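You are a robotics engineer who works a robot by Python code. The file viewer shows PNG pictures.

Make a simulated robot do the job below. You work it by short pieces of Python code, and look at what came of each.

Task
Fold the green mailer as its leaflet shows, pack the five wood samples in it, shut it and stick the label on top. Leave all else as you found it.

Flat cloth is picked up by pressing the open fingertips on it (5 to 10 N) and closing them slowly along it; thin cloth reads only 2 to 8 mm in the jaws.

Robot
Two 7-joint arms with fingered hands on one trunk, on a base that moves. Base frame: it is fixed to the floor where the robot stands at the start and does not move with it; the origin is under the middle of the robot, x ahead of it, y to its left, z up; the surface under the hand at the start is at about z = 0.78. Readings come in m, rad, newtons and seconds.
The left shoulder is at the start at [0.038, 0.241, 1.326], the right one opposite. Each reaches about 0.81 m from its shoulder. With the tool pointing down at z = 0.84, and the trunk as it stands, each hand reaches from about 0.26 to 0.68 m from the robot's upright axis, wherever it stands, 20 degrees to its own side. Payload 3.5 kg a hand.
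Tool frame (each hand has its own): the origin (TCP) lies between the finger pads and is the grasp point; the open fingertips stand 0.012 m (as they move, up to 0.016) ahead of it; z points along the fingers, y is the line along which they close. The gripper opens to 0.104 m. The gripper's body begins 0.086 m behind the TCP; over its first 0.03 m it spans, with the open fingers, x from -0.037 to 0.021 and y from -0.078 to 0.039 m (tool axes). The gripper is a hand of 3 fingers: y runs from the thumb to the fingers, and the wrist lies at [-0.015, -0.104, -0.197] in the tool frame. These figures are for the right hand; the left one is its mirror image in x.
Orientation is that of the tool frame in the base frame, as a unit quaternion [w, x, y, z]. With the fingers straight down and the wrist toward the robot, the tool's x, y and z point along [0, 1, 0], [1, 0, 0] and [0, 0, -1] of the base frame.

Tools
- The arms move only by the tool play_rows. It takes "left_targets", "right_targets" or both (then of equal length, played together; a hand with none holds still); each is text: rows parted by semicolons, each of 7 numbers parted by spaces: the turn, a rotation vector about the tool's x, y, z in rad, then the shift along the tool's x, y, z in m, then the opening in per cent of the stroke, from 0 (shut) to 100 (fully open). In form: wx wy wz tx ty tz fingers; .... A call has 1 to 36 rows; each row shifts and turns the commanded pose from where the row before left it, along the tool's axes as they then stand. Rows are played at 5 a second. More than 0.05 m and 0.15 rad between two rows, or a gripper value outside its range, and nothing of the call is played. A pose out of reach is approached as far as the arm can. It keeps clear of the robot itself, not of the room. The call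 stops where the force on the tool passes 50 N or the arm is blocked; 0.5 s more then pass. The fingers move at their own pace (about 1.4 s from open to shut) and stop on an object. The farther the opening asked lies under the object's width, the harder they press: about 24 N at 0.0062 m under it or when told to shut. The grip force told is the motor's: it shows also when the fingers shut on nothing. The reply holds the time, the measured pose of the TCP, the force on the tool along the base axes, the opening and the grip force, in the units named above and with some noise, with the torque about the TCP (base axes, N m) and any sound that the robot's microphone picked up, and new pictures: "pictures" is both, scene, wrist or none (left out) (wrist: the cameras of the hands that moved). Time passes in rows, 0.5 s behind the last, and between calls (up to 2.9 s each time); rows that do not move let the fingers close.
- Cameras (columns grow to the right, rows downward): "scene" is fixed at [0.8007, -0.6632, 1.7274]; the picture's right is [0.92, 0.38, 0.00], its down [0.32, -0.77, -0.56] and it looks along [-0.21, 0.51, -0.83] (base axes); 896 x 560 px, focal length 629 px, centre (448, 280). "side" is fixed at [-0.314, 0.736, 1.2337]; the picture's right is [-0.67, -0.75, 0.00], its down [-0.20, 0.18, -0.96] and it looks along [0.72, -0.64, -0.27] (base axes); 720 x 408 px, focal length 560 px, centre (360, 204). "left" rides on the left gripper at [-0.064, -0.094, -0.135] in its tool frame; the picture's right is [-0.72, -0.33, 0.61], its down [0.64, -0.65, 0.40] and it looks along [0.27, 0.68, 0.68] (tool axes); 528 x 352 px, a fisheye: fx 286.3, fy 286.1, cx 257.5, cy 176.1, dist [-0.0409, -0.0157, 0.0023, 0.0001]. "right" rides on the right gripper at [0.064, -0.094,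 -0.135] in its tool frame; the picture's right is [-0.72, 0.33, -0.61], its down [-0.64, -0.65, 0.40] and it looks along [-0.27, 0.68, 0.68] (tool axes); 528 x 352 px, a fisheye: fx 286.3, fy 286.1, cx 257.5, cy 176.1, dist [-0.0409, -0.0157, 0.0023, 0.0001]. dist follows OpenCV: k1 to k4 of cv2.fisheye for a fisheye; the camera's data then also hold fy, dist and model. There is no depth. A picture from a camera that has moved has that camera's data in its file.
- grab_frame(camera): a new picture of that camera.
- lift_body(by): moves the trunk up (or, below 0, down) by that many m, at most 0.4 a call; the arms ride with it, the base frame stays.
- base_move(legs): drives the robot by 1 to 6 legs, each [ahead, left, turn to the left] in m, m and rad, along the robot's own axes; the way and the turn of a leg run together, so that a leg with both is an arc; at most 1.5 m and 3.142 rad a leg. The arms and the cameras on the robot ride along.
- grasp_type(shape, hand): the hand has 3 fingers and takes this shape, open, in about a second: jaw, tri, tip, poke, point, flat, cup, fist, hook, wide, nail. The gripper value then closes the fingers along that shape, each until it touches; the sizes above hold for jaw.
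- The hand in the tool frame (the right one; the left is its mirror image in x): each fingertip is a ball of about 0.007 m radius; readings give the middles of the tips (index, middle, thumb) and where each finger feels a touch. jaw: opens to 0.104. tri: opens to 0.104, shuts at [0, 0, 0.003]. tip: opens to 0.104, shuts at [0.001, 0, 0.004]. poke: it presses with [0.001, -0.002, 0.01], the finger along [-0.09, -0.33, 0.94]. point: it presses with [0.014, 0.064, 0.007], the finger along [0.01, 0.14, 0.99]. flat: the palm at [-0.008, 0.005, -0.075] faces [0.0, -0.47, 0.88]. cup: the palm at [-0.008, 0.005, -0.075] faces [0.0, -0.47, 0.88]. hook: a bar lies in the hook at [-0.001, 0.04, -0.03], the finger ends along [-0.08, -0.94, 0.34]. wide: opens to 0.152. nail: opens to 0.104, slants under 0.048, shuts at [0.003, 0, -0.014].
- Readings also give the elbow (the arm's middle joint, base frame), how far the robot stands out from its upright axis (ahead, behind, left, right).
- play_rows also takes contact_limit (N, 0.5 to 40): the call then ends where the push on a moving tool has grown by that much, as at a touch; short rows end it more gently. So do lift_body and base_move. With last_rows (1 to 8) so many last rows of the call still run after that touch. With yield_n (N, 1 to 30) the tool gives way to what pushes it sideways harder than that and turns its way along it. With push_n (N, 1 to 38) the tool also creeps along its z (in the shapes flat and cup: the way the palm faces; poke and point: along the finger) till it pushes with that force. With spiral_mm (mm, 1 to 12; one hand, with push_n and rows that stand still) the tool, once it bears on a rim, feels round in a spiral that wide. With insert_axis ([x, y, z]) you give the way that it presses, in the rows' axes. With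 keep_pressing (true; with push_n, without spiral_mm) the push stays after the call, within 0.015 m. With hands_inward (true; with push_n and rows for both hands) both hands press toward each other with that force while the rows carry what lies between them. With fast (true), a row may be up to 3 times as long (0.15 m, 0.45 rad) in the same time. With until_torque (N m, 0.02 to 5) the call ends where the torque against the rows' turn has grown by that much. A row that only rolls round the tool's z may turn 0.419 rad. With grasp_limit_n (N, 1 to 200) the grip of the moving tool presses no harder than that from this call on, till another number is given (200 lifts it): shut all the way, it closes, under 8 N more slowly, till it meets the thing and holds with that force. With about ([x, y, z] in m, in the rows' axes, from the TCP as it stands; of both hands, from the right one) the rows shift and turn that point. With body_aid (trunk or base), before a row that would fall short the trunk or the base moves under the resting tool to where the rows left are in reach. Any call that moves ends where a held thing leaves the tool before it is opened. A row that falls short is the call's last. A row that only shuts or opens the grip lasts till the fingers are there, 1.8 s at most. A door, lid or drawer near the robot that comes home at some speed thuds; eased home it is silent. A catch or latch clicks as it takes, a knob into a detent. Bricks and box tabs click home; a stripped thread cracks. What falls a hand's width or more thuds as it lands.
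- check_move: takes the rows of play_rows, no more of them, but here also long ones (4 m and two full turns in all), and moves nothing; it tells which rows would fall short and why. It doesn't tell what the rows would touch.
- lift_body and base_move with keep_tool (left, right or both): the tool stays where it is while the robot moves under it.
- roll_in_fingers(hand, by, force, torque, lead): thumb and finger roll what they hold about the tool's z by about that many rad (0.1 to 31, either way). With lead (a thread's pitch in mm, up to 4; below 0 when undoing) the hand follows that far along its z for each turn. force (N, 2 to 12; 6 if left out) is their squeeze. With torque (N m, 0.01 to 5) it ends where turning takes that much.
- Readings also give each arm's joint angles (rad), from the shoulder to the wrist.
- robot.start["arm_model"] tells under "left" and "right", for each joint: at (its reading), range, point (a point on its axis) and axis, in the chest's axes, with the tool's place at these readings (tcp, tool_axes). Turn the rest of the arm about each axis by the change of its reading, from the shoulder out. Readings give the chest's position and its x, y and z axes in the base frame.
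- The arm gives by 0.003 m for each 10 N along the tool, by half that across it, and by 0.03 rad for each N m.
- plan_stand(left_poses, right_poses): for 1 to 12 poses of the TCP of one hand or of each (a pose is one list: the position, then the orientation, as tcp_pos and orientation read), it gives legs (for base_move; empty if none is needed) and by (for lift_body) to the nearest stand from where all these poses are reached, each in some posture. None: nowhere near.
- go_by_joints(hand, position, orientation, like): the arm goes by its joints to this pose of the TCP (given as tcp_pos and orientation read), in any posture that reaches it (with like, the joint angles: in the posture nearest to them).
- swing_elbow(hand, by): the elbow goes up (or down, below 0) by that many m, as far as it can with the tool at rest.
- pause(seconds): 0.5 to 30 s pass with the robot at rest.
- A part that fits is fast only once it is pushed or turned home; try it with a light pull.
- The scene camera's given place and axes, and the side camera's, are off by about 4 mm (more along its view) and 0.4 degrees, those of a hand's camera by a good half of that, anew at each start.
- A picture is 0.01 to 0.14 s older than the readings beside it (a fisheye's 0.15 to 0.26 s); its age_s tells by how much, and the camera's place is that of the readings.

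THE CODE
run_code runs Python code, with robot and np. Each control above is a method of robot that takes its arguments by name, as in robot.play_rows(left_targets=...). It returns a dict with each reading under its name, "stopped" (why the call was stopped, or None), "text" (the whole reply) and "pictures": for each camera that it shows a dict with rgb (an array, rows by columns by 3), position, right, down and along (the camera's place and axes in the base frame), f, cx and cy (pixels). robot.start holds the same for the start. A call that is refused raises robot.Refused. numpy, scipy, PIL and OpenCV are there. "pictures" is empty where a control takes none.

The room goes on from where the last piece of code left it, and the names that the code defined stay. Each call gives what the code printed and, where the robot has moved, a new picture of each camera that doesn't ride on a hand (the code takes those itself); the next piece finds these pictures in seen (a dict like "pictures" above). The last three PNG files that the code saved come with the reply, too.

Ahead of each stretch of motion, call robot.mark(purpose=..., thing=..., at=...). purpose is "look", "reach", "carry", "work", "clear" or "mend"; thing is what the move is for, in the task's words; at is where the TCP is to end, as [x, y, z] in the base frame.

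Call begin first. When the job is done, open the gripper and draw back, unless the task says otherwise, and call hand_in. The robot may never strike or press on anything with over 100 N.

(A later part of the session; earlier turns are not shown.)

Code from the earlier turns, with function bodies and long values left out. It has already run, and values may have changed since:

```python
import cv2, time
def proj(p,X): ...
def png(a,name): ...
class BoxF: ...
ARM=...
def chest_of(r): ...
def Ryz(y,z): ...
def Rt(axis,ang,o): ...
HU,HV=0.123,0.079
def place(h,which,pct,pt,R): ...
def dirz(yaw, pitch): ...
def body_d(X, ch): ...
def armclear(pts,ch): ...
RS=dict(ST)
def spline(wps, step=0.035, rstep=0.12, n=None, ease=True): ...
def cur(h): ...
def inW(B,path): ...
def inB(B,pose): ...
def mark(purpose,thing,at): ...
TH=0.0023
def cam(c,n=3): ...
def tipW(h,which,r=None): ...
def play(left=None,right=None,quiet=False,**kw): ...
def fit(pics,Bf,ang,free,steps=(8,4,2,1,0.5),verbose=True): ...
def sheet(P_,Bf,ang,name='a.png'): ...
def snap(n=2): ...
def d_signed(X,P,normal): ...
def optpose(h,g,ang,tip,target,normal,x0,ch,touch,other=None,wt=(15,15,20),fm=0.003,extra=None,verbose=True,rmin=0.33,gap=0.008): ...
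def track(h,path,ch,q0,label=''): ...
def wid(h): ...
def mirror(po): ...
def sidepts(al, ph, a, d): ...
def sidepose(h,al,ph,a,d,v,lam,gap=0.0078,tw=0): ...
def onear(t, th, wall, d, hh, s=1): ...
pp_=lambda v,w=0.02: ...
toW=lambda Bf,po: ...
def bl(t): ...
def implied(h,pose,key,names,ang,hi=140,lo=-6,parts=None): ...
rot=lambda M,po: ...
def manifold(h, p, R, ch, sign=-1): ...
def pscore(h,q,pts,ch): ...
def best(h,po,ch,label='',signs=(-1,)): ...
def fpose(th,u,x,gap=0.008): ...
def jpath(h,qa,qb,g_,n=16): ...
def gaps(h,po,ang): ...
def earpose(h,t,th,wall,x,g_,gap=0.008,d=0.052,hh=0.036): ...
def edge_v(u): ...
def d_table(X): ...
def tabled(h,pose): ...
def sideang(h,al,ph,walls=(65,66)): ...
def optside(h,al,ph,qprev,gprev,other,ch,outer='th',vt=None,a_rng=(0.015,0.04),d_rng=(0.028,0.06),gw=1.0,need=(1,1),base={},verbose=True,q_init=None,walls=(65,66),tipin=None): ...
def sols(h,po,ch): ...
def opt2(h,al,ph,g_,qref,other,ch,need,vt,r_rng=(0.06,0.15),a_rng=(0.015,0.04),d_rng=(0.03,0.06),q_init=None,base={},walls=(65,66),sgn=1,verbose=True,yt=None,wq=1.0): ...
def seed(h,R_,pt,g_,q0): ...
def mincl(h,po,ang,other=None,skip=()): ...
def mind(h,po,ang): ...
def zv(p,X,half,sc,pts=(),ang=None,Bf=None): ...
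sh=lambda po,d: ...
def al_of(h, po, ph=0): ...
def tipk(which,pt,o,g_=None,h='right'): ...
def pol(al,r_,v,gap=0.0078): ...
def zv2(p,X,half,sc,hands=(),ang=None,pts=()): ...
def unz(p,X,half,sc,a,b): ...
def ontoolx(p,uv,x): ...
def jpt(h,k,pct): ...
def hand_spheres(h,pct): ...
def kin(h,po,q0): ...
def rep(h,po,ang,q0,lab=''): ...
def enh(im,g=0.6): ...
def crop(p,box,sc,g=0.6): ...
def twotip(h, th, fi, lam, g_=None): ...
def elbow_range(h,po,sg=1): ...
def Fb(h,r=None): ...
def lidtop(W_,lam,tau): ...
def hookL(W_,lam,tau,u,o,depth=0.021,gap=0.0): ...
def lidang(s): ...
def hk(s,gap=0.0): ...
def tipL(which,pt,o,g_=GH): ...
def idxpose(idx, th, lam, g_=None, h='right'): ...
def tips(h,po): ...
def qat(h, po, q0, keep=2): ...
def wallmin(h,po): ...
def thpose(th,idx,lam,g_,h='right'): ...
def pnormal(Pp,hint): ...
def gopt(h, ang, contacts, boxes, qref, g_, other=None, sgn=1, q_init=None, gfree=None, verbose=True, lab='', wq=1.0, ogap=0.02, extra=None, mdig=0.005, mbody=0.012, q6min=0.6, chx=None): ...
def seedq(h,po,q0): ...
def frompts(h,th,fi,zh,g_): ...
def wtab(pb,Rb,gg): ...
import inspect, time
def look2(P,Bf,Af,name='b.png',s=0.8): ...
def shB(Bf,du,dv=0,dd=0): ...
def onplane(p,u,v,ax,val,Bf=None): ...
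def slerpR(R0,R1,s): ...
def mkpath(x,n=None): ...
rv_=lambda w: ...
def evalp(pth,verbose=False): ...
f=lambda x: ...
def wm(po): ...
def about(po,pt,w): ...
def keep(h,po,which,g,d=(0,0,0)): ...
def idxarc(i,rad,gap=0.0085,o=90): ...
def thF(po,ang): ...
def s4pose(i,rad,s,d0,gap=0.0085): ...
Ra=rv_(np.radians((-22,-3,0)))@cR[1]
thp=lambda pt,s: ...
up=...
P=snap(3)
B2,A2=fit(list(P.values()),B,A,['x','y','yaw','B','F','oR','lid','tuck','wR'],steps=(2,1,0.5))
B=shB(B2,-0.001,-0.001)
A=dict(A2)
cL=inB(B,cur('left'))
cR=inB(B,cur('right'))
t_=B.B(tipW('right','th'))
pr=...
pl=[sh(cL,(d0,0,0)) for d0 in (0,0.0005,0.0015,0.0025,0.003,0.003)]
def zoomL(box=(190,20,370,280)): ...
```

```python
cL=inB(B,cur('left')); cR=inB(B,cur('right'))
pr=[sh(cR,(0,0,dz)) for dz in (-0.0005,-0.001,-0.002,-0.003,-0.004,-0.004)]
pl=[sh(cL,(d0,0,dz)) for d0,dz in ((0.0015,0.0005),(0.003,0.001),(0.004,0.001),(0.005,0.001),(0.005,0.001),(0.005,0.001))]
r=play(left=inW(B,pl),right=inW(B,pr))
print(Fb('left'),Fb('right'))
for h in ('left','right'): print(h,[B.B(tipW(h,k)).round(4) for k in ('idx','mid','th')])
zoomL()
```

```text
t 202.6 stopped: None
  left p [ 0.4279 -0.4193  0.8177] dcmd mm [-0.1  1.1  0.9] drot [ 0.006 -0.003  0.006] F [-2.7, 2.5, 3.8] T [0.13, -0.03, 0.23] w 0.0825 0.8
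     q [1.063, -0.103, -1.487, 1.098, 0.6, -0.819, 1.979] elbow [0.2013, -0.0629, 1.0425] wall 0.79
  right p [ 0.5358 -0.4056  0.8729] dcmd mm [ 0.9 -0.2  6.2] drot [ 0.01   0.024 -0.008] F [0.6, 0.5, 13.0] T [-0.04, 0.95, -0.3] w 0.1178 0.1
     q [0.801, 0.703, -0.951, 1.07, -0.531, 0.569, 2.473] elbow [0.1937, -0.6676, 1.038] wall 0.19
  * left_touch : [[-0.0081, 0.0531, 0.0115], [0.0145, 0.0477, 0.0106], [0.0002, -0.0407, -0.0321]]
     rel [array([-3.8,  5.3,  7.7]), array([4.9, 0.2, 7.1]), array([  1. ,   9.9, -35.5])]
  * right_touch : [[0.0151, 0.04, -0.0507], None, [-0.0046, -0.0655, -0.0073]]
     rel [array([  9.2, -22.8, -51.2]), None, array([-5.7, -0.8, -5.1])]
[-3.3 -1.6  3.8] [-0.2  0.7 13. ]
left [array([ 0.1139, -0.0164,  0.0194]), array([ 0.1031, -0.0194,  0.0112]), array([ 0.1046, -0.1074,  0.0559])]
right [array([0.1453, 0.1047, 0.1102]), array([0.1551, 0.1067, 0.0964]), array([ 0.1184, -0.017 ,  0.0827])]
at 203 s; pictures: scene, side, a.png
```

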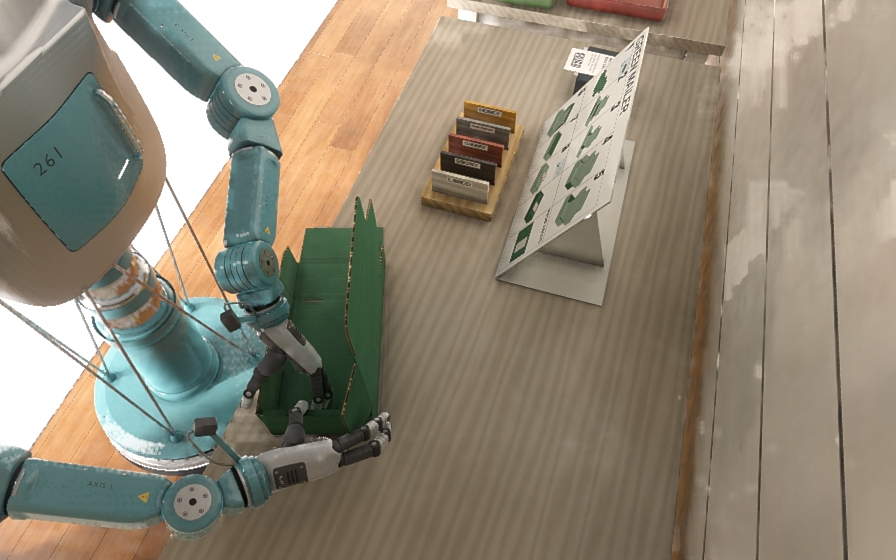

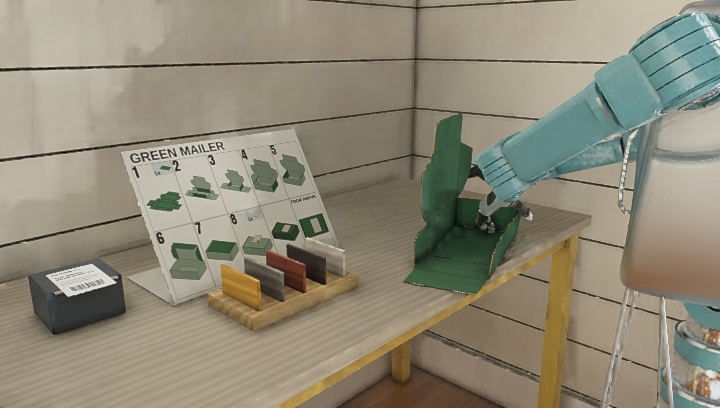

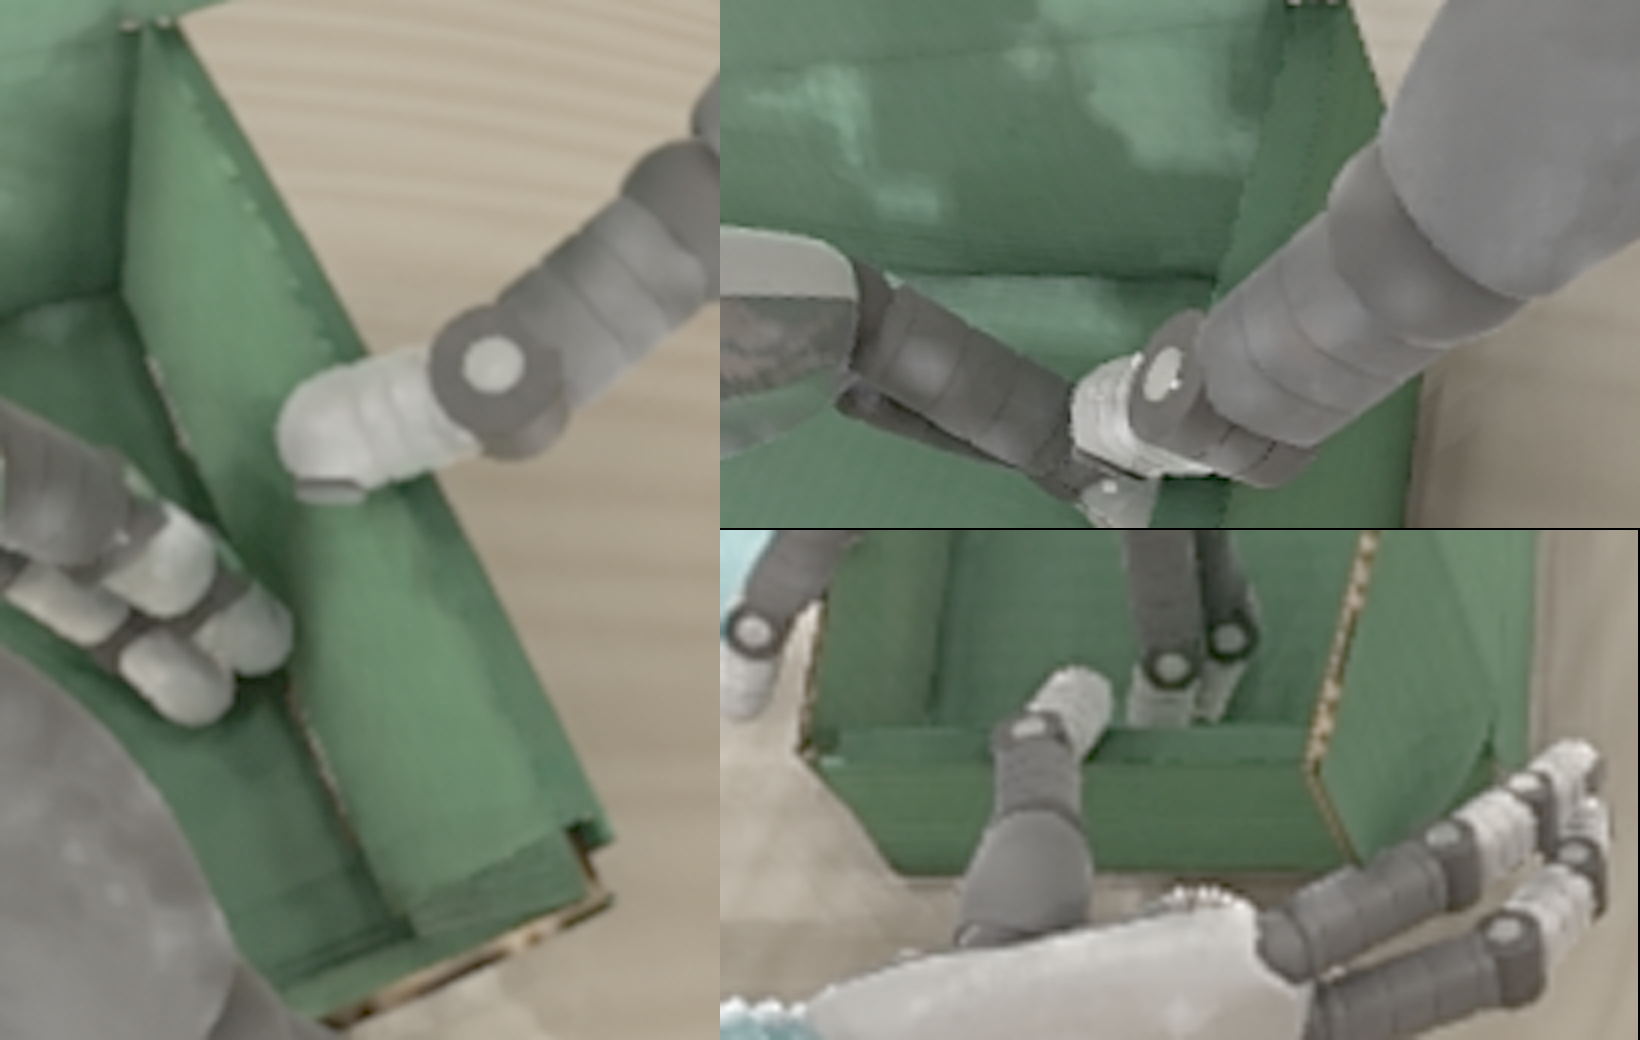

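```python
P=snap(8)
B2,A2=fit(list(P.values()),B,A,['x','y','yaw','B','F','lid','tuck','wR'],steps=(2,1,0.5))
Pl=P['left']
def sidewall(b,i,o=90,s=1):
    m=TH/2; ax=[0,-s,0]; O=Rt(ax,o,[s*HU,0,m]); Br=O@Rt(ax,b,[s*0.2,0,m]); N=Br@Rt(ax,i-b,[s*0.2065,0,m]); out={}
    f=lambda M,pts,z=0:(M@np.array([[s*u,v,z,1] for u,v in pts]).T).T[:,:3]
    out['o']=f(O,[(HU,-0.0795),(0.2,-0.0795),(0.2,0.0795),(HU,0.0795)]); out['b']=f(Br,[(0.2,-0.076),(0.2065,-0.076),(0.2065,0.076),(0.2,0.076)])
    out['i']=f(N,[(0.2065,-0.076),(0.28,-0.074),(0.28,-0.054),(0.284,-0.054),(0.284,-0.03),(0.28,-0.03),(0.28,0.03),(0.284,0.03),(0.284,0.054),(0.28,0.054),(0.28,0.074),(0.2065,0.076)])
    return out
def drawpolys(p,polys,box,sc,Bf,g=0.5,col=(255,255,0)):
    im=np.ascontiguousarray(enh(cv2.resize(p['rgb'][box[1]:box[3],box[0]:box[2]],None,fx=sc,fy=sc,interpolation=cv2.INTER_CUBIC),g))
    for Pp in polys:
        Q=np.concatenate([np.linspace(Pp[i],Pp[(i+1)%len(Pp)],6) for i in range(len(Pp))]); uv=(proj(p,Bf.W(Q))-box[:2]+0.5)*sc-0.5
        cv2.polylines(im,[(uv*16).astype(np.int32)],True,col,1,cv2.LINE_AA,4)
    return im
box=(250,170,355,275); fl=[np.array([[0.122,-0.078,0.0023],[0.122,0.078,0.0023],[0,0.078,0.0023],[0,-0.078,0.0023]])]
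ims=[drawpolys(Pl,[],box,8,B2),drawpolys(Pl,list(sidewall(88,180).values())+fl,box,8,B2)]
box=(195,10,300,140); ims2=[drawpolys(Pl,[],box,8,B2),drawpolys(Pl,list(sidewall(88,180).values())+fl,box,8,B2)]
png(np.concatenate(ims,1),'a.png'); png(np.concatenate(ims2,1),'b.png')
```

```text
fit [ 0.4444 -0.3066] 23.5 shift mm 7.0 -2.0 {'B': 87.5, 'wR': 19.0, 'F': 87, 'eFR': 92, 'eBR': 91, 'oR': 89.5, 'iR': 178, 'lid': 6.0, 'tuck': -4.5} cost 3505
at 203 s; pictures: a.png, b.png
```

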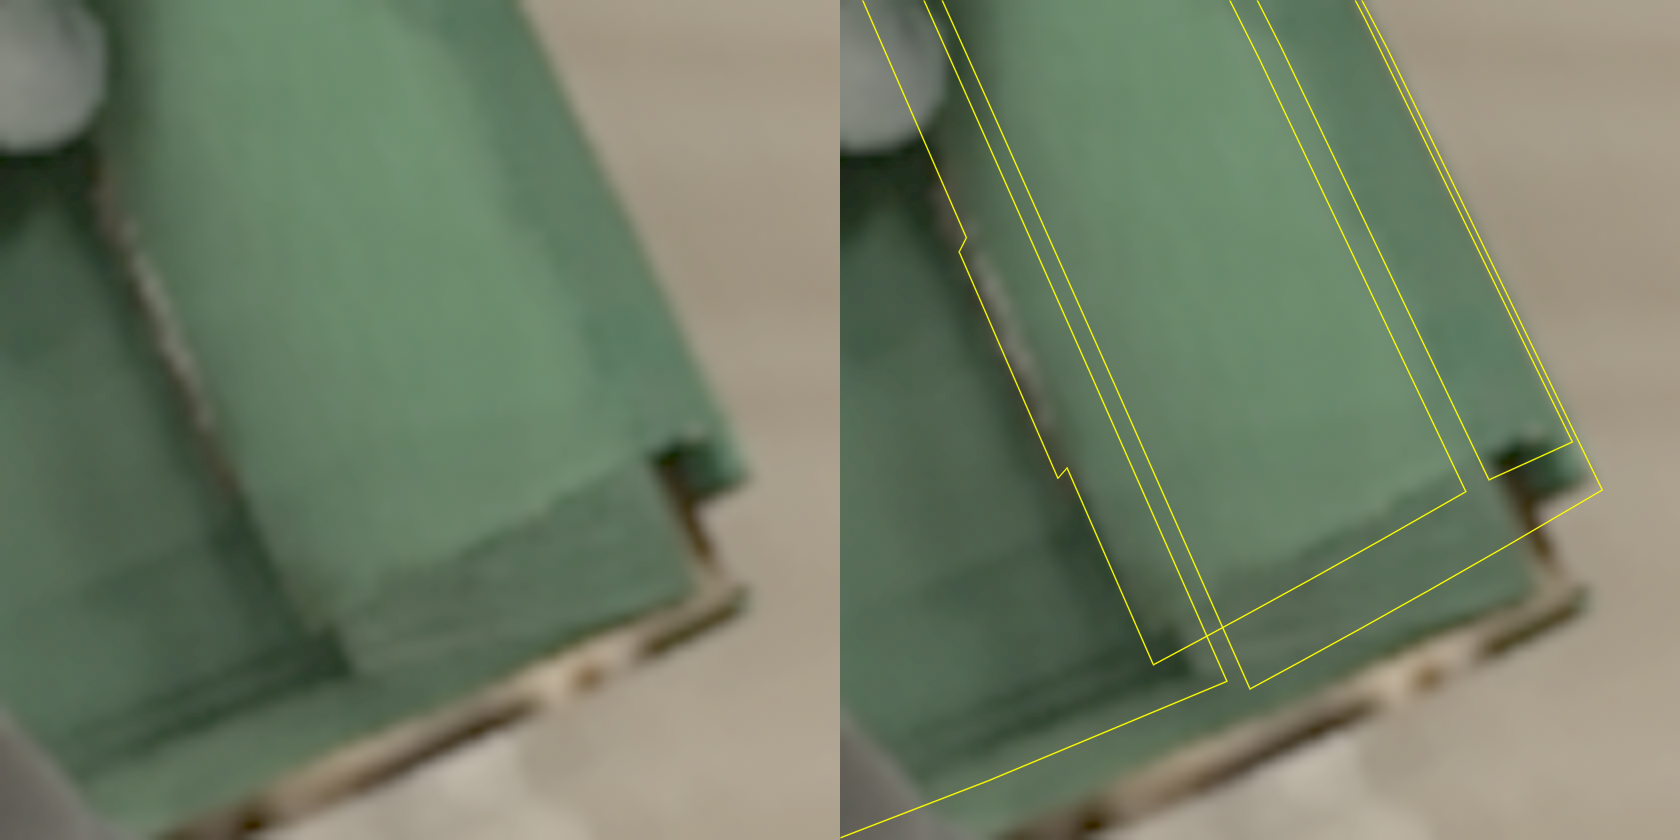

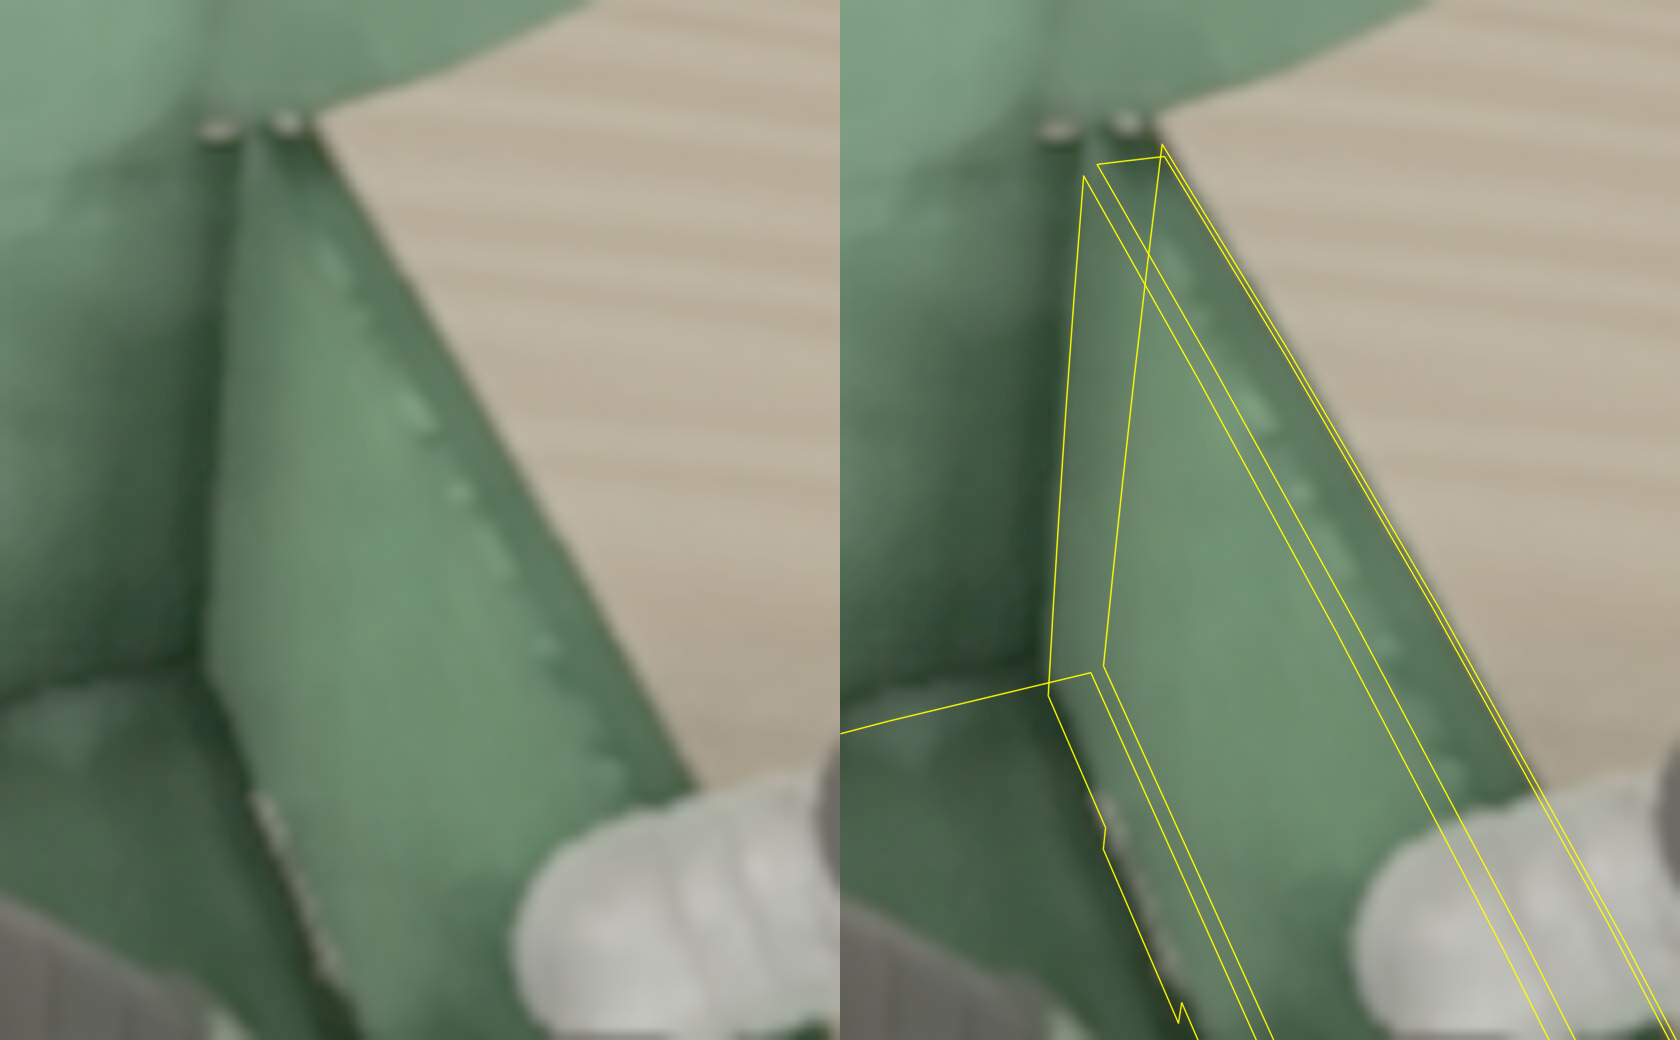

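```python
B=shB(B2,-0.0015,0); A=dict(A2)
cL=inB(B,cur('left')); cR=inB(B,cur('right'))
pr=[sh(cR,(d0,0,dz)) for d0,dz in ((-0.0005,-0.002),(-0.001,-0.004),(-0.0015,-0.006),(-0.002,-0.008),(-0.002,-0.009),(-0.002,-0.009))]
pl=[sh(cL,(d0,0,dz)) for d0,dz in ((0.0,0),(0.0005,-0.0005),(0.001,-0.001),(0.002,-0.001),(0.003,-0.001),(0.003,-0.001))]
r=play(left=inW(B,pl),right=inW(B,pr))
print(Fb('left'),Fb('right'))
for h in ('left','right'): print(h,[B.B(tipW(h,k)).round(4) for k in ('idx','mid','th')])
def zoom3():
    Pl=cam('left',6)
    a=drawpolys(Pl,[],(240,150,355,280),7,B); b=drawpolys(Pl,[],(195,10,310,140),7,B); png(np.concatenate([a,b],1),'a.png')
zoom3()
```

```text
t 204.6 stopped: None
  left p [ 0.4283 -0.4202  0.8173] dcmd mm [-0.9  3.   1.5] drot [ 0.01  -0.005  0.007] F [-3.2, 5.8, 5.4] T [0.27, -0.02, 0.28] w 0.0825 0.6
     q [1.063, -0.113, -1.487, 1.082, 0.602, -0.819, 1.976] elbow [0.2002, -0.0645, 1.0414] wall 0.79
  right p [ 0.5348 -0.3999  0.8693] dcmd mm [ 0.7  3.6 11.6] drot [ 0.007  0.035 -0.014] F [0.5, 2.9, 19.2] T [-0.25, 1.41, -0.39] w 0.1172 0.0
     q [0.803, 0.691, -0.96, 1.054, -0.531, 0.565, 2.478] elbow [0.1916, -0.6656, 1.0335] wall 0.19
  * left_touch : [[-0.0074, 0.0536, 0.0114], [0.0141, 0.0468, 0.0108], [0.0011, -0.0416, -0.0327]]
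     rel [array([-3.1,  5.8,  7.6]), array([ 3.9, -0.2,  7.7]), array([  1.1,  10. , -35.4])]
  * right_touch : [[0.0142, 0.0408, -0.0514], None, [-0.0029, -0.0651, -0.0119]]
     rel [array([  8.1, -23.4, -49.8]), None, array([ -4.5,   1.8, -10.2])]
[-6.6 -0.6  5.4] [-2.5  1.6 19.2]
left [array([ 0.1089, -0.0167,  0.0191]), array([ 0.0973, -0.02  ,  0.011 ]), array([ 0.0967, -0.1084,  0.0557])]
right [array([0.139 , 0.1056, 0.1073]), array([0.1468, 0.1066, 0.092 ]), array([ 0.1052, -0.0181,  0.0797])]
at 205 s; pictures: scene, side, a.png
```

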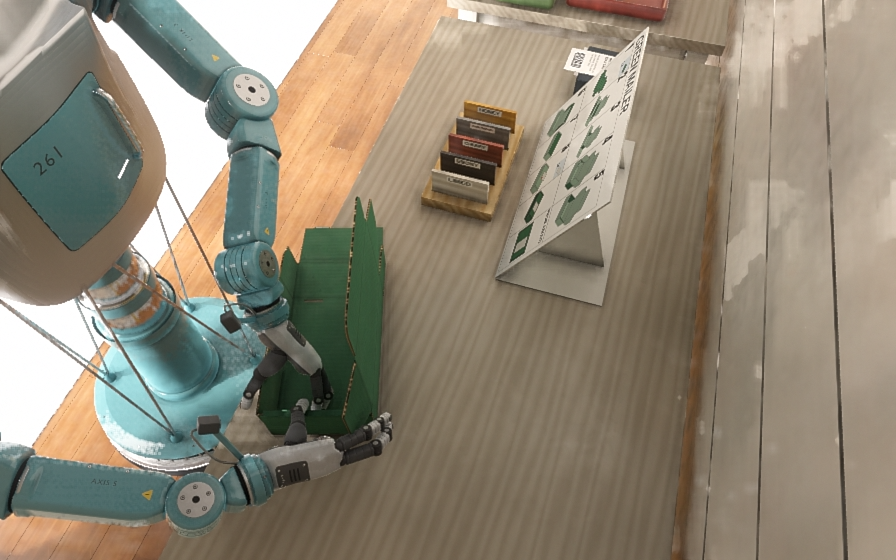

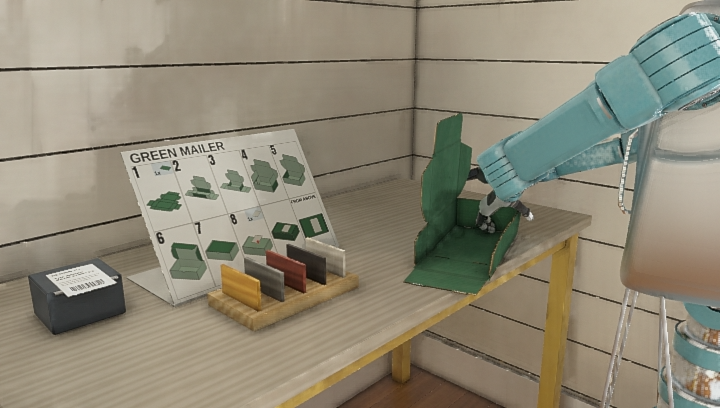

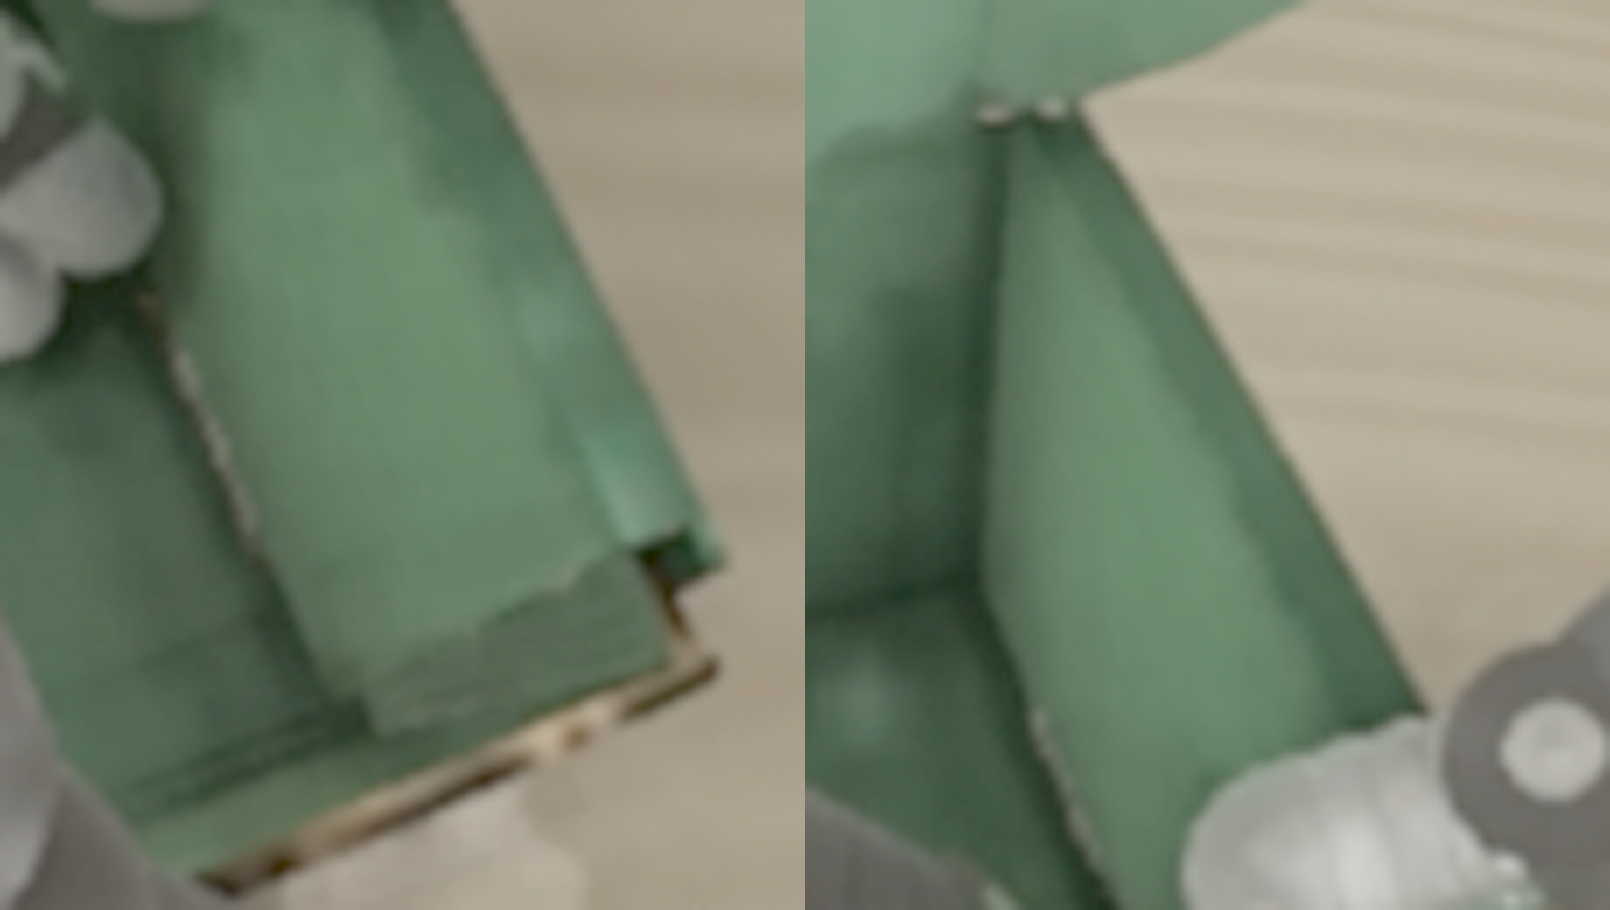

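```python
cL=inB(B,cur('left')); cR=inB(B,cur('right'))
pr=[sh(cR,(d0,0,dz)) for d0,dz in ((0,0.0005),(-0.0005,0.001),(-0.001,0.0015),(-0.001,0.0015),(-0.001,0.0),(-0.001,-0.001))]
pl=[sh(cL,(d0,0,dz)) for d0,dz in ((0.002,0),(0.004,0),(0.006,0),(0.008,0),(0.009,0),(0.009,0))]
r=play(left=inW(B,pl),right=inW(B,pr))
print(Fb('left'),Fb('right'))
for h in ('left','right'): print(h,[B.B(tipW(h,k)).round(4) for k in ('idx','mid','th')])
zoom3()
```

```text
t 206.4 stopped: None
  left p [ 0.4331 -0.4293  0.8193] dcmd mm [0.3 2.1 3.5] drot [ 0.008 -0.002  0.011] F [-3.5, 4.0, 4.4] T [0.31, -0.06, 0.41] w 0.0833 0.5
     q [1.066, -0.152, -1.482, 1.028, 0.607, -0.806, 1.963] elbow [0.2031, -0.0786, 1.047] wall 0.78
  right p [ 0.5355 -0.4002  0.8663] dcmd mm [1.8 2.4 9.6] drot [ 0.007  0.029 -0.018] F [1.2, 1.1, 17.2] T [-0.24, 1.18, -0.49] w 0.116 0.1
     q [0.799, 0.688, -0.955, 1.052, -0.529, 0.56, 2.466] elbow [0.1897, -0.6594, 1.0309] wall 0.20
  * left_touch : [[-0.0054, 0.0532, 0.0101], [0.0118, 0.0476, 0.0108], [0.001, -0.0423, -0.0323]]
     rel [array([-1.8,  3.5,  6.8]), array([ 1.5, -0.7,  6.6]), array([  1. ,   9.3, -35. ])]
  * right_touch : [[0.0147, 0.041, -0.0521], None, [-0.0068, -0.0635, -0.0209]]
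     rel [array([  8.6, -23.2, -50.5]), None, array([ -3. ,   6.5, -16.3])]
  * heard : click, click
[-5.1 -1.6  4.4] [-0.5  1.5 17.2]
left [array([ 0.1183, -0.0142,  0.0201]), array([ 0.1081, -0.0185,  0.0116]), array([ 0.1071, -0.1076,  0.0579])]
right [array([0.1397, 0.106 , 0.1046]), array([0.1476, 0.107 , 0.0894]), array([ 0.1098, -0.0212,  0.0724])]
at 206 s; pictures: scene, side, a.png
```

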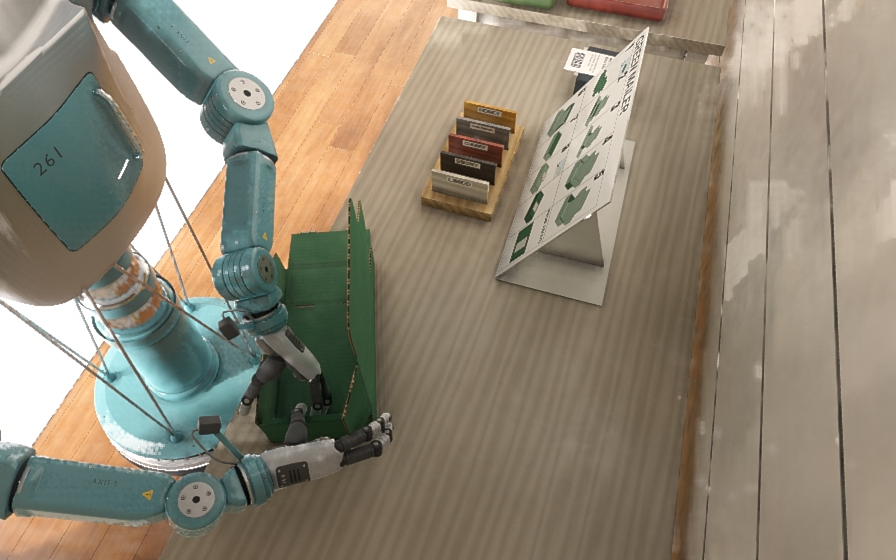

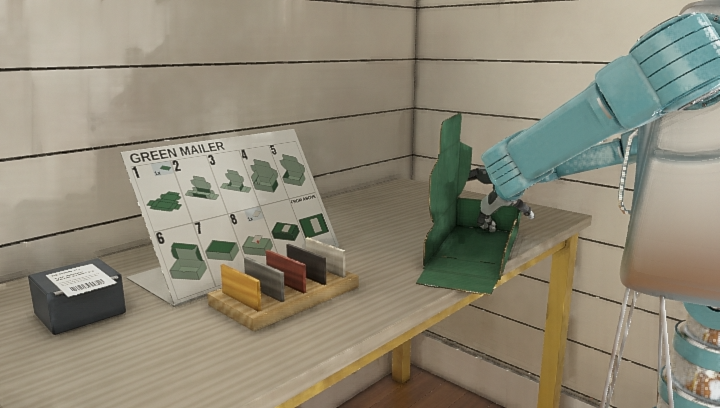

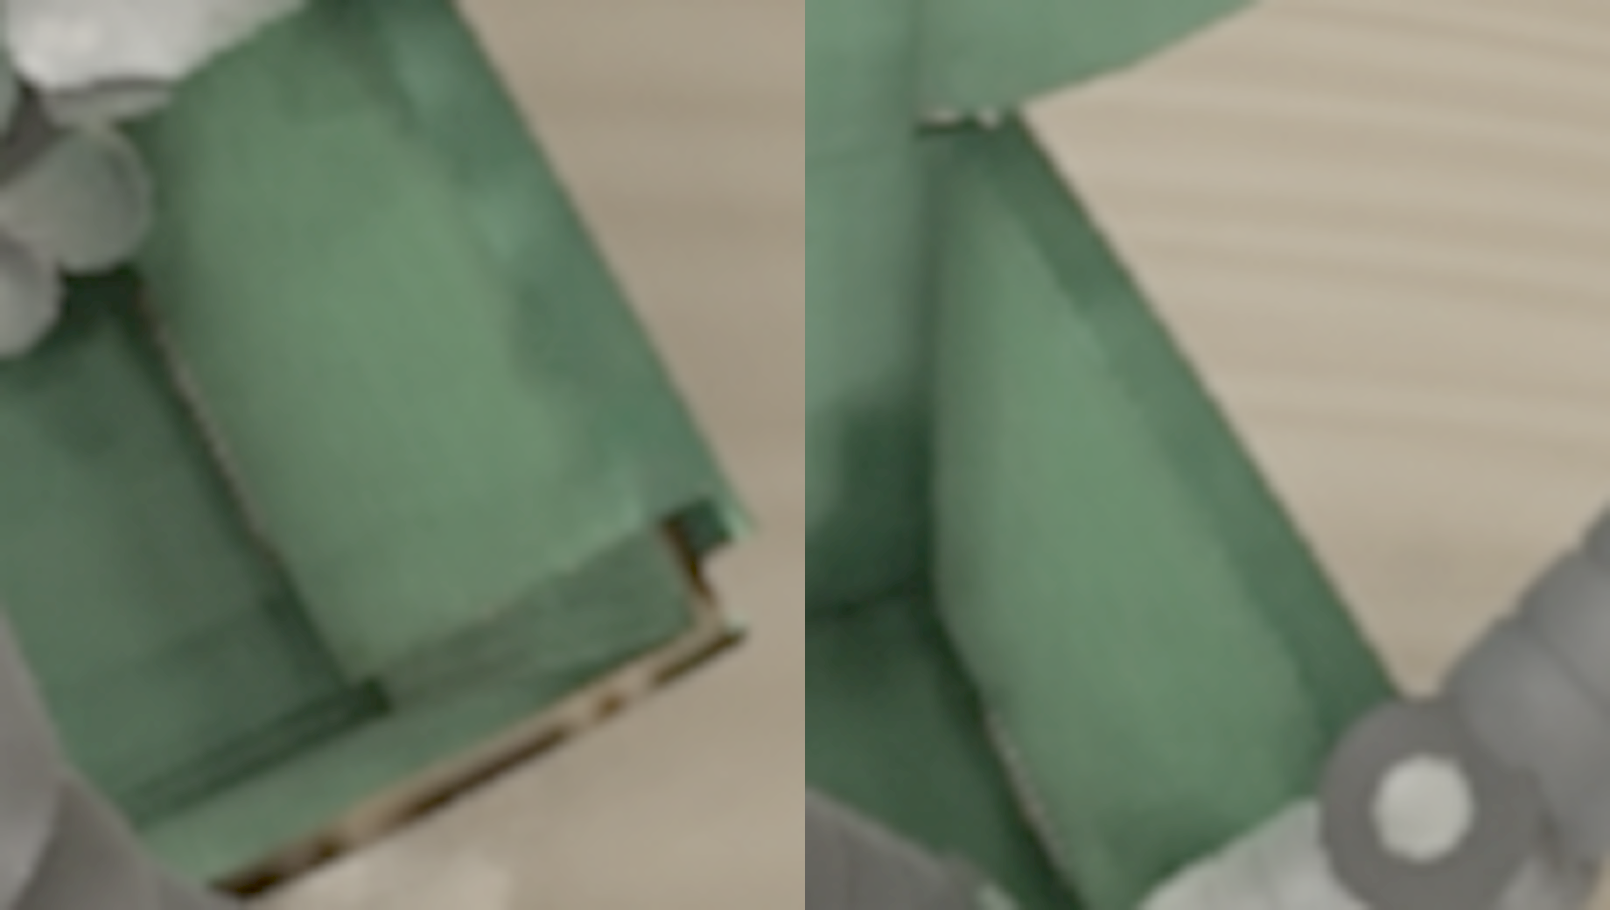

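```python
P=snap(4); ch=chest_of(RS)
B2,A2=fit(list(P.values()),shB(B,0.008,-0.005,4),dict(A,iR=180,oR=90),['x','y','yaw','B','F','lid','tuck','wR','wL'],steps=(8,4,2,1,0.5))
sheet(P,B2,A2)
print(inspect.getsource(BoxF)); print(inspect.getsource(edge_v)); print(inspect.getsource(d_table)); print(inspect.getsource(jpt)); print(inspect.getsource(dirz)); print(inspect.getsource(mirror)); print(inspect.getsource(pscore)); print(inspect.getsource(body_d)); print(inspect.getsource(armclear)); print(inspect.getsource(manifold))
print(ARM['left']['rng'],ARM['right']['rng'])
```

```text
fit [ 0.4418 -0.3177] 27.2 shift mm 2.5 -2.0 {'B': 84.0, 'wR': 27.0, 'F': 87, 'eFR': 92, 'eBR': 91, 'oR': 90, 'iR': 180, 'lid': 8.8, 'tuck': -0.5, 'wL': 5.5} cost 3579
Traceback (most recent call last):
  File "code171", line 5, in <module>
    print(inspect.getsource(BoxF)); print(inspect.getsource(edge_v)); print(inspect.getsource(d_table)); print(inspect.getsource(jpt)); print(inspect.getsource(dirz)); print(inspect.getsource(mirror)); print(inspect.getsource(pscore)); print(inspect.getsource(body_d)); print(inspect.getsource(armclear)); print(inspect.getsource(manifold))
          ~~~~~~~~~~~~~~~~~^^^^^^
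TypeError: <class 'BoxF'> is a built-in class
at 206 s; pictures: a.png
```

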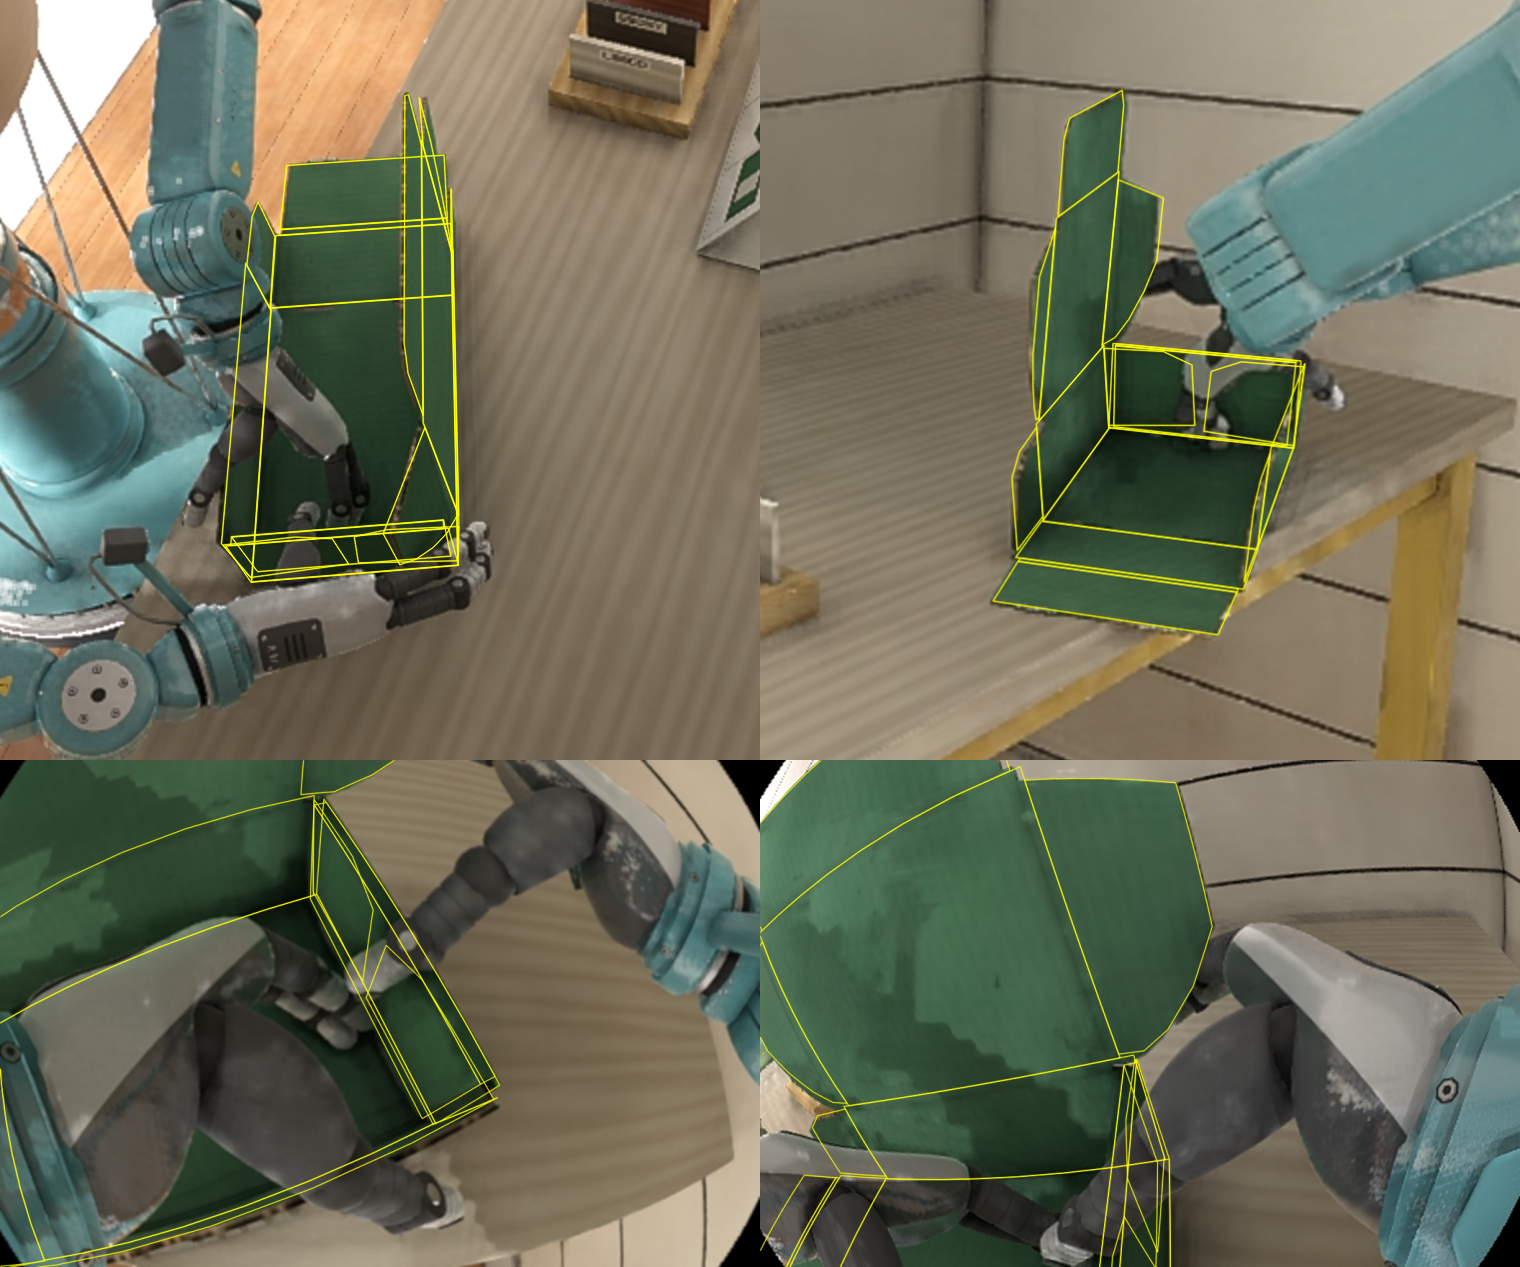

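```python
B=shB(B2,-0.001,0); A=dict(A2)
print(ARM['left']['rng'].round(2).tolist(),ARM['right']['rng'].round(2).tolist())
```

```text
[[-1.15, 2.97], [-0.4, 2.57], [-2.57, 2.57], [0.03, 2.51], [-2.86, 2.86], [-2.01, 2.01], [-3.0, 3.0]] [[-1.15, 2.97], [-0.4, 2.57], [-2.57, 2.57], [0.03, 2.51], [-2.86, 2.86], [-2.01, 2.01], [-3.0, 3.0]]
at 206 s; pictures: none, as the robot has not moved
```

```python
A.update(B=83,F=83,lid=3,tuck=-2,wR=12,wL=0)
def downpose(h,c,yawy,g,tilt_u=0,tilt_v=0):
    # z down, y turned yawy from +v toward +u; then leaned: fingers point toward +u by tilt_u, toward +v by tilt_v
    y=np.array([np.sin(np.radians(yawy)),np.cos(np.radians(yawy)),0]); R_=Ryz(y,np.array([0,0,-1.]))
    R_=rv_(np.radians([tilt_v,-tilt_u,0]))@R_; N,C,r=hand_spheres(h,g); X=C@R_.T; i=np.argmin(X[:,2]-r)
    p=np.array(c,float); p[2]=c[2]-(X[i,2]-r[i]); return (p,R_,g)
for yawy in (20,0,-20,-45):
  for tu,tv in ((0,0),(-12,0),(0,12),(-15,15)):
    po=downpose('right',(0.055,0.005,0.0023),yawy,45,tu,tv)
    print(yawy,tu,tv,[t[2] for t in tips('right',po)],mincl('right',po,A,skip=('floor',)))
    best('right',po,ch,'    ',signs=(1,-1))
```

```text
20 0 0 [np.float64(0.013), np.float64(0.0118), np.float64(0.013)] mid3-table 2 mid1-B 19 mid1-iR 22
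     1 none
     -1 [ 0.55  0.32 -0.64  1.62  0.14 -1.25  0.64] margin 0.72 body 0.12 wall 0.29 elbow [ 0.16 -0.57  0.96]
20 -12 0 [np.float64(0.0163), np.float64(0.0118), np.float64(0.0209)] mid3-table 2 mid1-bR 11 mid1-iR 11
     1 [ 1.54  0.59 -2.11  1.59 -2.46  0.63 -1.49] margin 0.40 body 0.22 wall 0.22 elbow [ 0.28 -0.63  1.16]
     -1 [ 0.56  0.36 -0.56  1.59  0.39 -1.19  0.6 ] margin 0.76 body 0.14 wall 0.28 elbow [ 0.16 -0.58  0.97]
20 0 12 [np.float64(0.0278), np.float64(0.0255), np.float64(0.0111)] th3-table 2 mid1-iR 22 mid1-bR 23
     1 none
     -1 [ 0.4   0.34 -0.57  1.73  0.   -1.04  0.69] margin 0.74 body 0.11 wall 0.28 elbow [ 0.12 -0.58  0.94]
20 -15 15 [np.float64(0.0257), np.float64(0.019), np.float64(0.0108)] th3-table 2 mid1-iR 8 mid1-bR 8
     1 [ 0.37  0.4  -0.48  1.68 -2.8   0.87 -2.52] margin 0.06 body 0.13 wall 0.26 elbow [ 0.11 -0.6   0.95]
     -1 [ 0.37  0.4  -0.48  1.68  0.34 -0.87  0.62] margin 0.80 body 0.13 wall 0.26 elbow [ 0.11 -0.6   0.95]
0 0 0 [np.float64(0.013), np.float64(0.0118), np.float64(0.013)] mid3-table 2 mid1-B 12 mid1-lid 22
     1 none
     -1 [ 0.61  0.44 -0.7   1.59  0.46 -1.09  0.3 ] margin 0.84 body 0.16 wall 0.26 elbow [ 0.17 -0.6   0.98]
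0 -12 0 [np.float64(0.0164), np.float64(0.0117), np.float64(0.015)] mid3-table 2 mid1-B 12 palm-iR 21
     1 [ 0.45  0.04 -0.06  1.51 -2.72  1.28  2.89] margin 0.11 body 0.06 wall 0.36 elbow [ 0.13 -0.5   0.94]
     -1 [ 0.62  0.48 -0.64  1.51  0.74 -1.    0.21] margin 0.88 body 0.17 wall 0.25 elbow [ 0.17 -0.61  0.98]
0 0 12 [np.float64(0.0284), np.float64(0.0273), np.float64(0.0111)] th3-table 2 th1-F 20 mid2-B 21
     1 [ 0.3   0.13 -0.22  1.7  -2.85  1.    2.99] margin 0.01 body 0.07 wall 0.34 elbow [ 0.09 -0.53  0.93]
     -1 [ 0.47  0.48 -0.64  1.7   0.34 -0.87  0.34] margin 0.82 body 0.15 wall 0.25 elbow [ 0.13 -0.62  0.96]
0 -15 15 [np.float64(0.0339), np.float64(0.0286), np.float64(0.011)] th3-table 2 flange-F 14 flange-iR 14
     1 [ 1.59  0.64 -2.36  1.61  2.6   0.41 -0.55] margin 0.20 body 0.23 wall 0.21 elbow [ 0.27 -0.64  1.17]
     -1 [ 0.45  0.55 -0.59  1.61  0.74 -0.67  0.2 ] margin 0.90 body 0.17 wall 0.23 elbow [ 0.13 -0.64  0.97]
-20 0 0 [np.float64(0.013), np.float64(0.0118), np.float64(0.013)] mid3-table 2 mid1-B 13 mid1-lid 21
     1 [ 0.52  0.22 -0.31  1.48 -2.54  1.22  2.7 ] margin 0.31 body 0.11 wall 0.31 elbow [ 0.15 -0.55  0.95]
     -1 [ 0.71  0.51 -0.78  1.48  0.83 -0.98 -0.13] margin 0.91 body 0.18 wall 0.24 elbow [ 0.19 -0.62  1.  ]
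-20 -12 0 [np.float64(0.0181), np.float64(0.0136), np.float64(0.0108)] th3-table 2 mid1-B 13 palm-iR 20
     1 [ 1.54  0.61 -2.19  1.37 -0.84  0.17  2.61] margin 0.38 body 0.24 wall 0.22 elbow [ 0.27 -0.63  1.16]
     -1 [ 0.71  0.53 -0.73  1.37  1.15 -0.91 -0.31] margin 0.93 body 0.19 wall 0.24 elbow [ 0.19 -0.62  1.  ]
-20 0 12 [np.float64(0.0268), np.float64(0.027), np.float64(0.0111)] th3-table 2 mid2-B 21 th1-F 21
     1 [ 1.69  0.54 -2.47  1.61  2.75  0.34 -1.  ] margin 0.10 body 0.22 wall 0.23 elbow [ 0.28 -0.62  1.19]
     -1 [ 0.53  0.52 -0.64  1.61  0.74 -0.81 -0.21] margin 0.90 body 0.17 wall 0.23 elbow [ 0.15 -0.63  0.98]
-20 -15 15 [np.float64(0.0393), np.float64(0.0358), np.float64(0.0112)] th3-table 2 flange-bR 12 flange-iR 12
     1 [ 0.46  0.47 -0.44  1.49 -1.98  0.79  2.58] margin 0.42 body 0.17 wall 0.24 elbow [ 0.13 -0.62  0.97]
     -1 [ 0.48  0.51 -0.51  1.49  1.2  -0.74 -0.53] margin 0.92 body 0.18 wall 0.23 elbow [ 0.14 -0.63  0.97]
-45 0 0 [np.float64(0.013), np.float64(0.0118), np.float64(0.013)] mid3-table 2 th1-iR 17 th1-bR 18
     1 [ 1.38  0.6  -1.83  1.26 -1.19  0.54  2.34] margin 0.66 body 0.23 wall 0.22 elbow [ 0.27 -0.63  1.13]
     -1 [ 0.85  0.5  -0.86  1.26  1.27 -1.03 -0.78] margin 0.90 body 0.19 wall 0.25 elbow [ 0.21 -0.61  1.02]
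-45 -12 0 [np.float64(0.0242), np.float64(0.0206), np.float64(0.011)] th3-table 2 th1-iR 6 th1-bR 6
     1 [ 1.41  0.58 -1.96  1.1  -0.49  0.6   1.81] margin 0.60 body 0.23 wall 0.23 elbow [ 0.27 -0.62  1.13]
     -1 [ 0.84  0.48 -0.78  1.1   1.53 -1.07 -0.98] margin 0.88 body 0.19 wall 0.25 elbow [ 0.22 -0.61  1.02]
-45 0 12 [np.float64(0.0222), np.float64(0.0237), np.float64(0.011)] th3-table 2 th1-iR 17 th1-bR 18
     1 [ 0.71  0.57 -0.78  1.43 -1.9   0.85  2.29] margin 0.71 body 0.20 wall 0.22 elbow [ 0.18 -0.63  1.01]
     -1 [ 0.69  0.56 -0.75  1.43  1.23 -0.87 -0.86] margin 0.96 body 0.19 wall 0.23 elbow [ 0.18 -0.63  1.  ]
-45 -15 15 [np.float64(0.0412), np.float64(0.0403), np.float64(0.0112)] th3-table 2 th1-iR 3 th1-bR 3
     1 [ 0.66  0.54 -0.65  1.26 -1.5   0.9   1.95] margin 0.95 body 0.19 wall 0.23 elbow [ 0.18 -0.63  1.  ]
     -1 [ 0.66  0.54 -0.63  1.26  1.63 -0.91 -1.19] margin 0.94 body 0.19 wall 0.23 elbow [ 0.18 -0.63  1.  ]
at 206 s; pictures: none, as the robot has not moved
```

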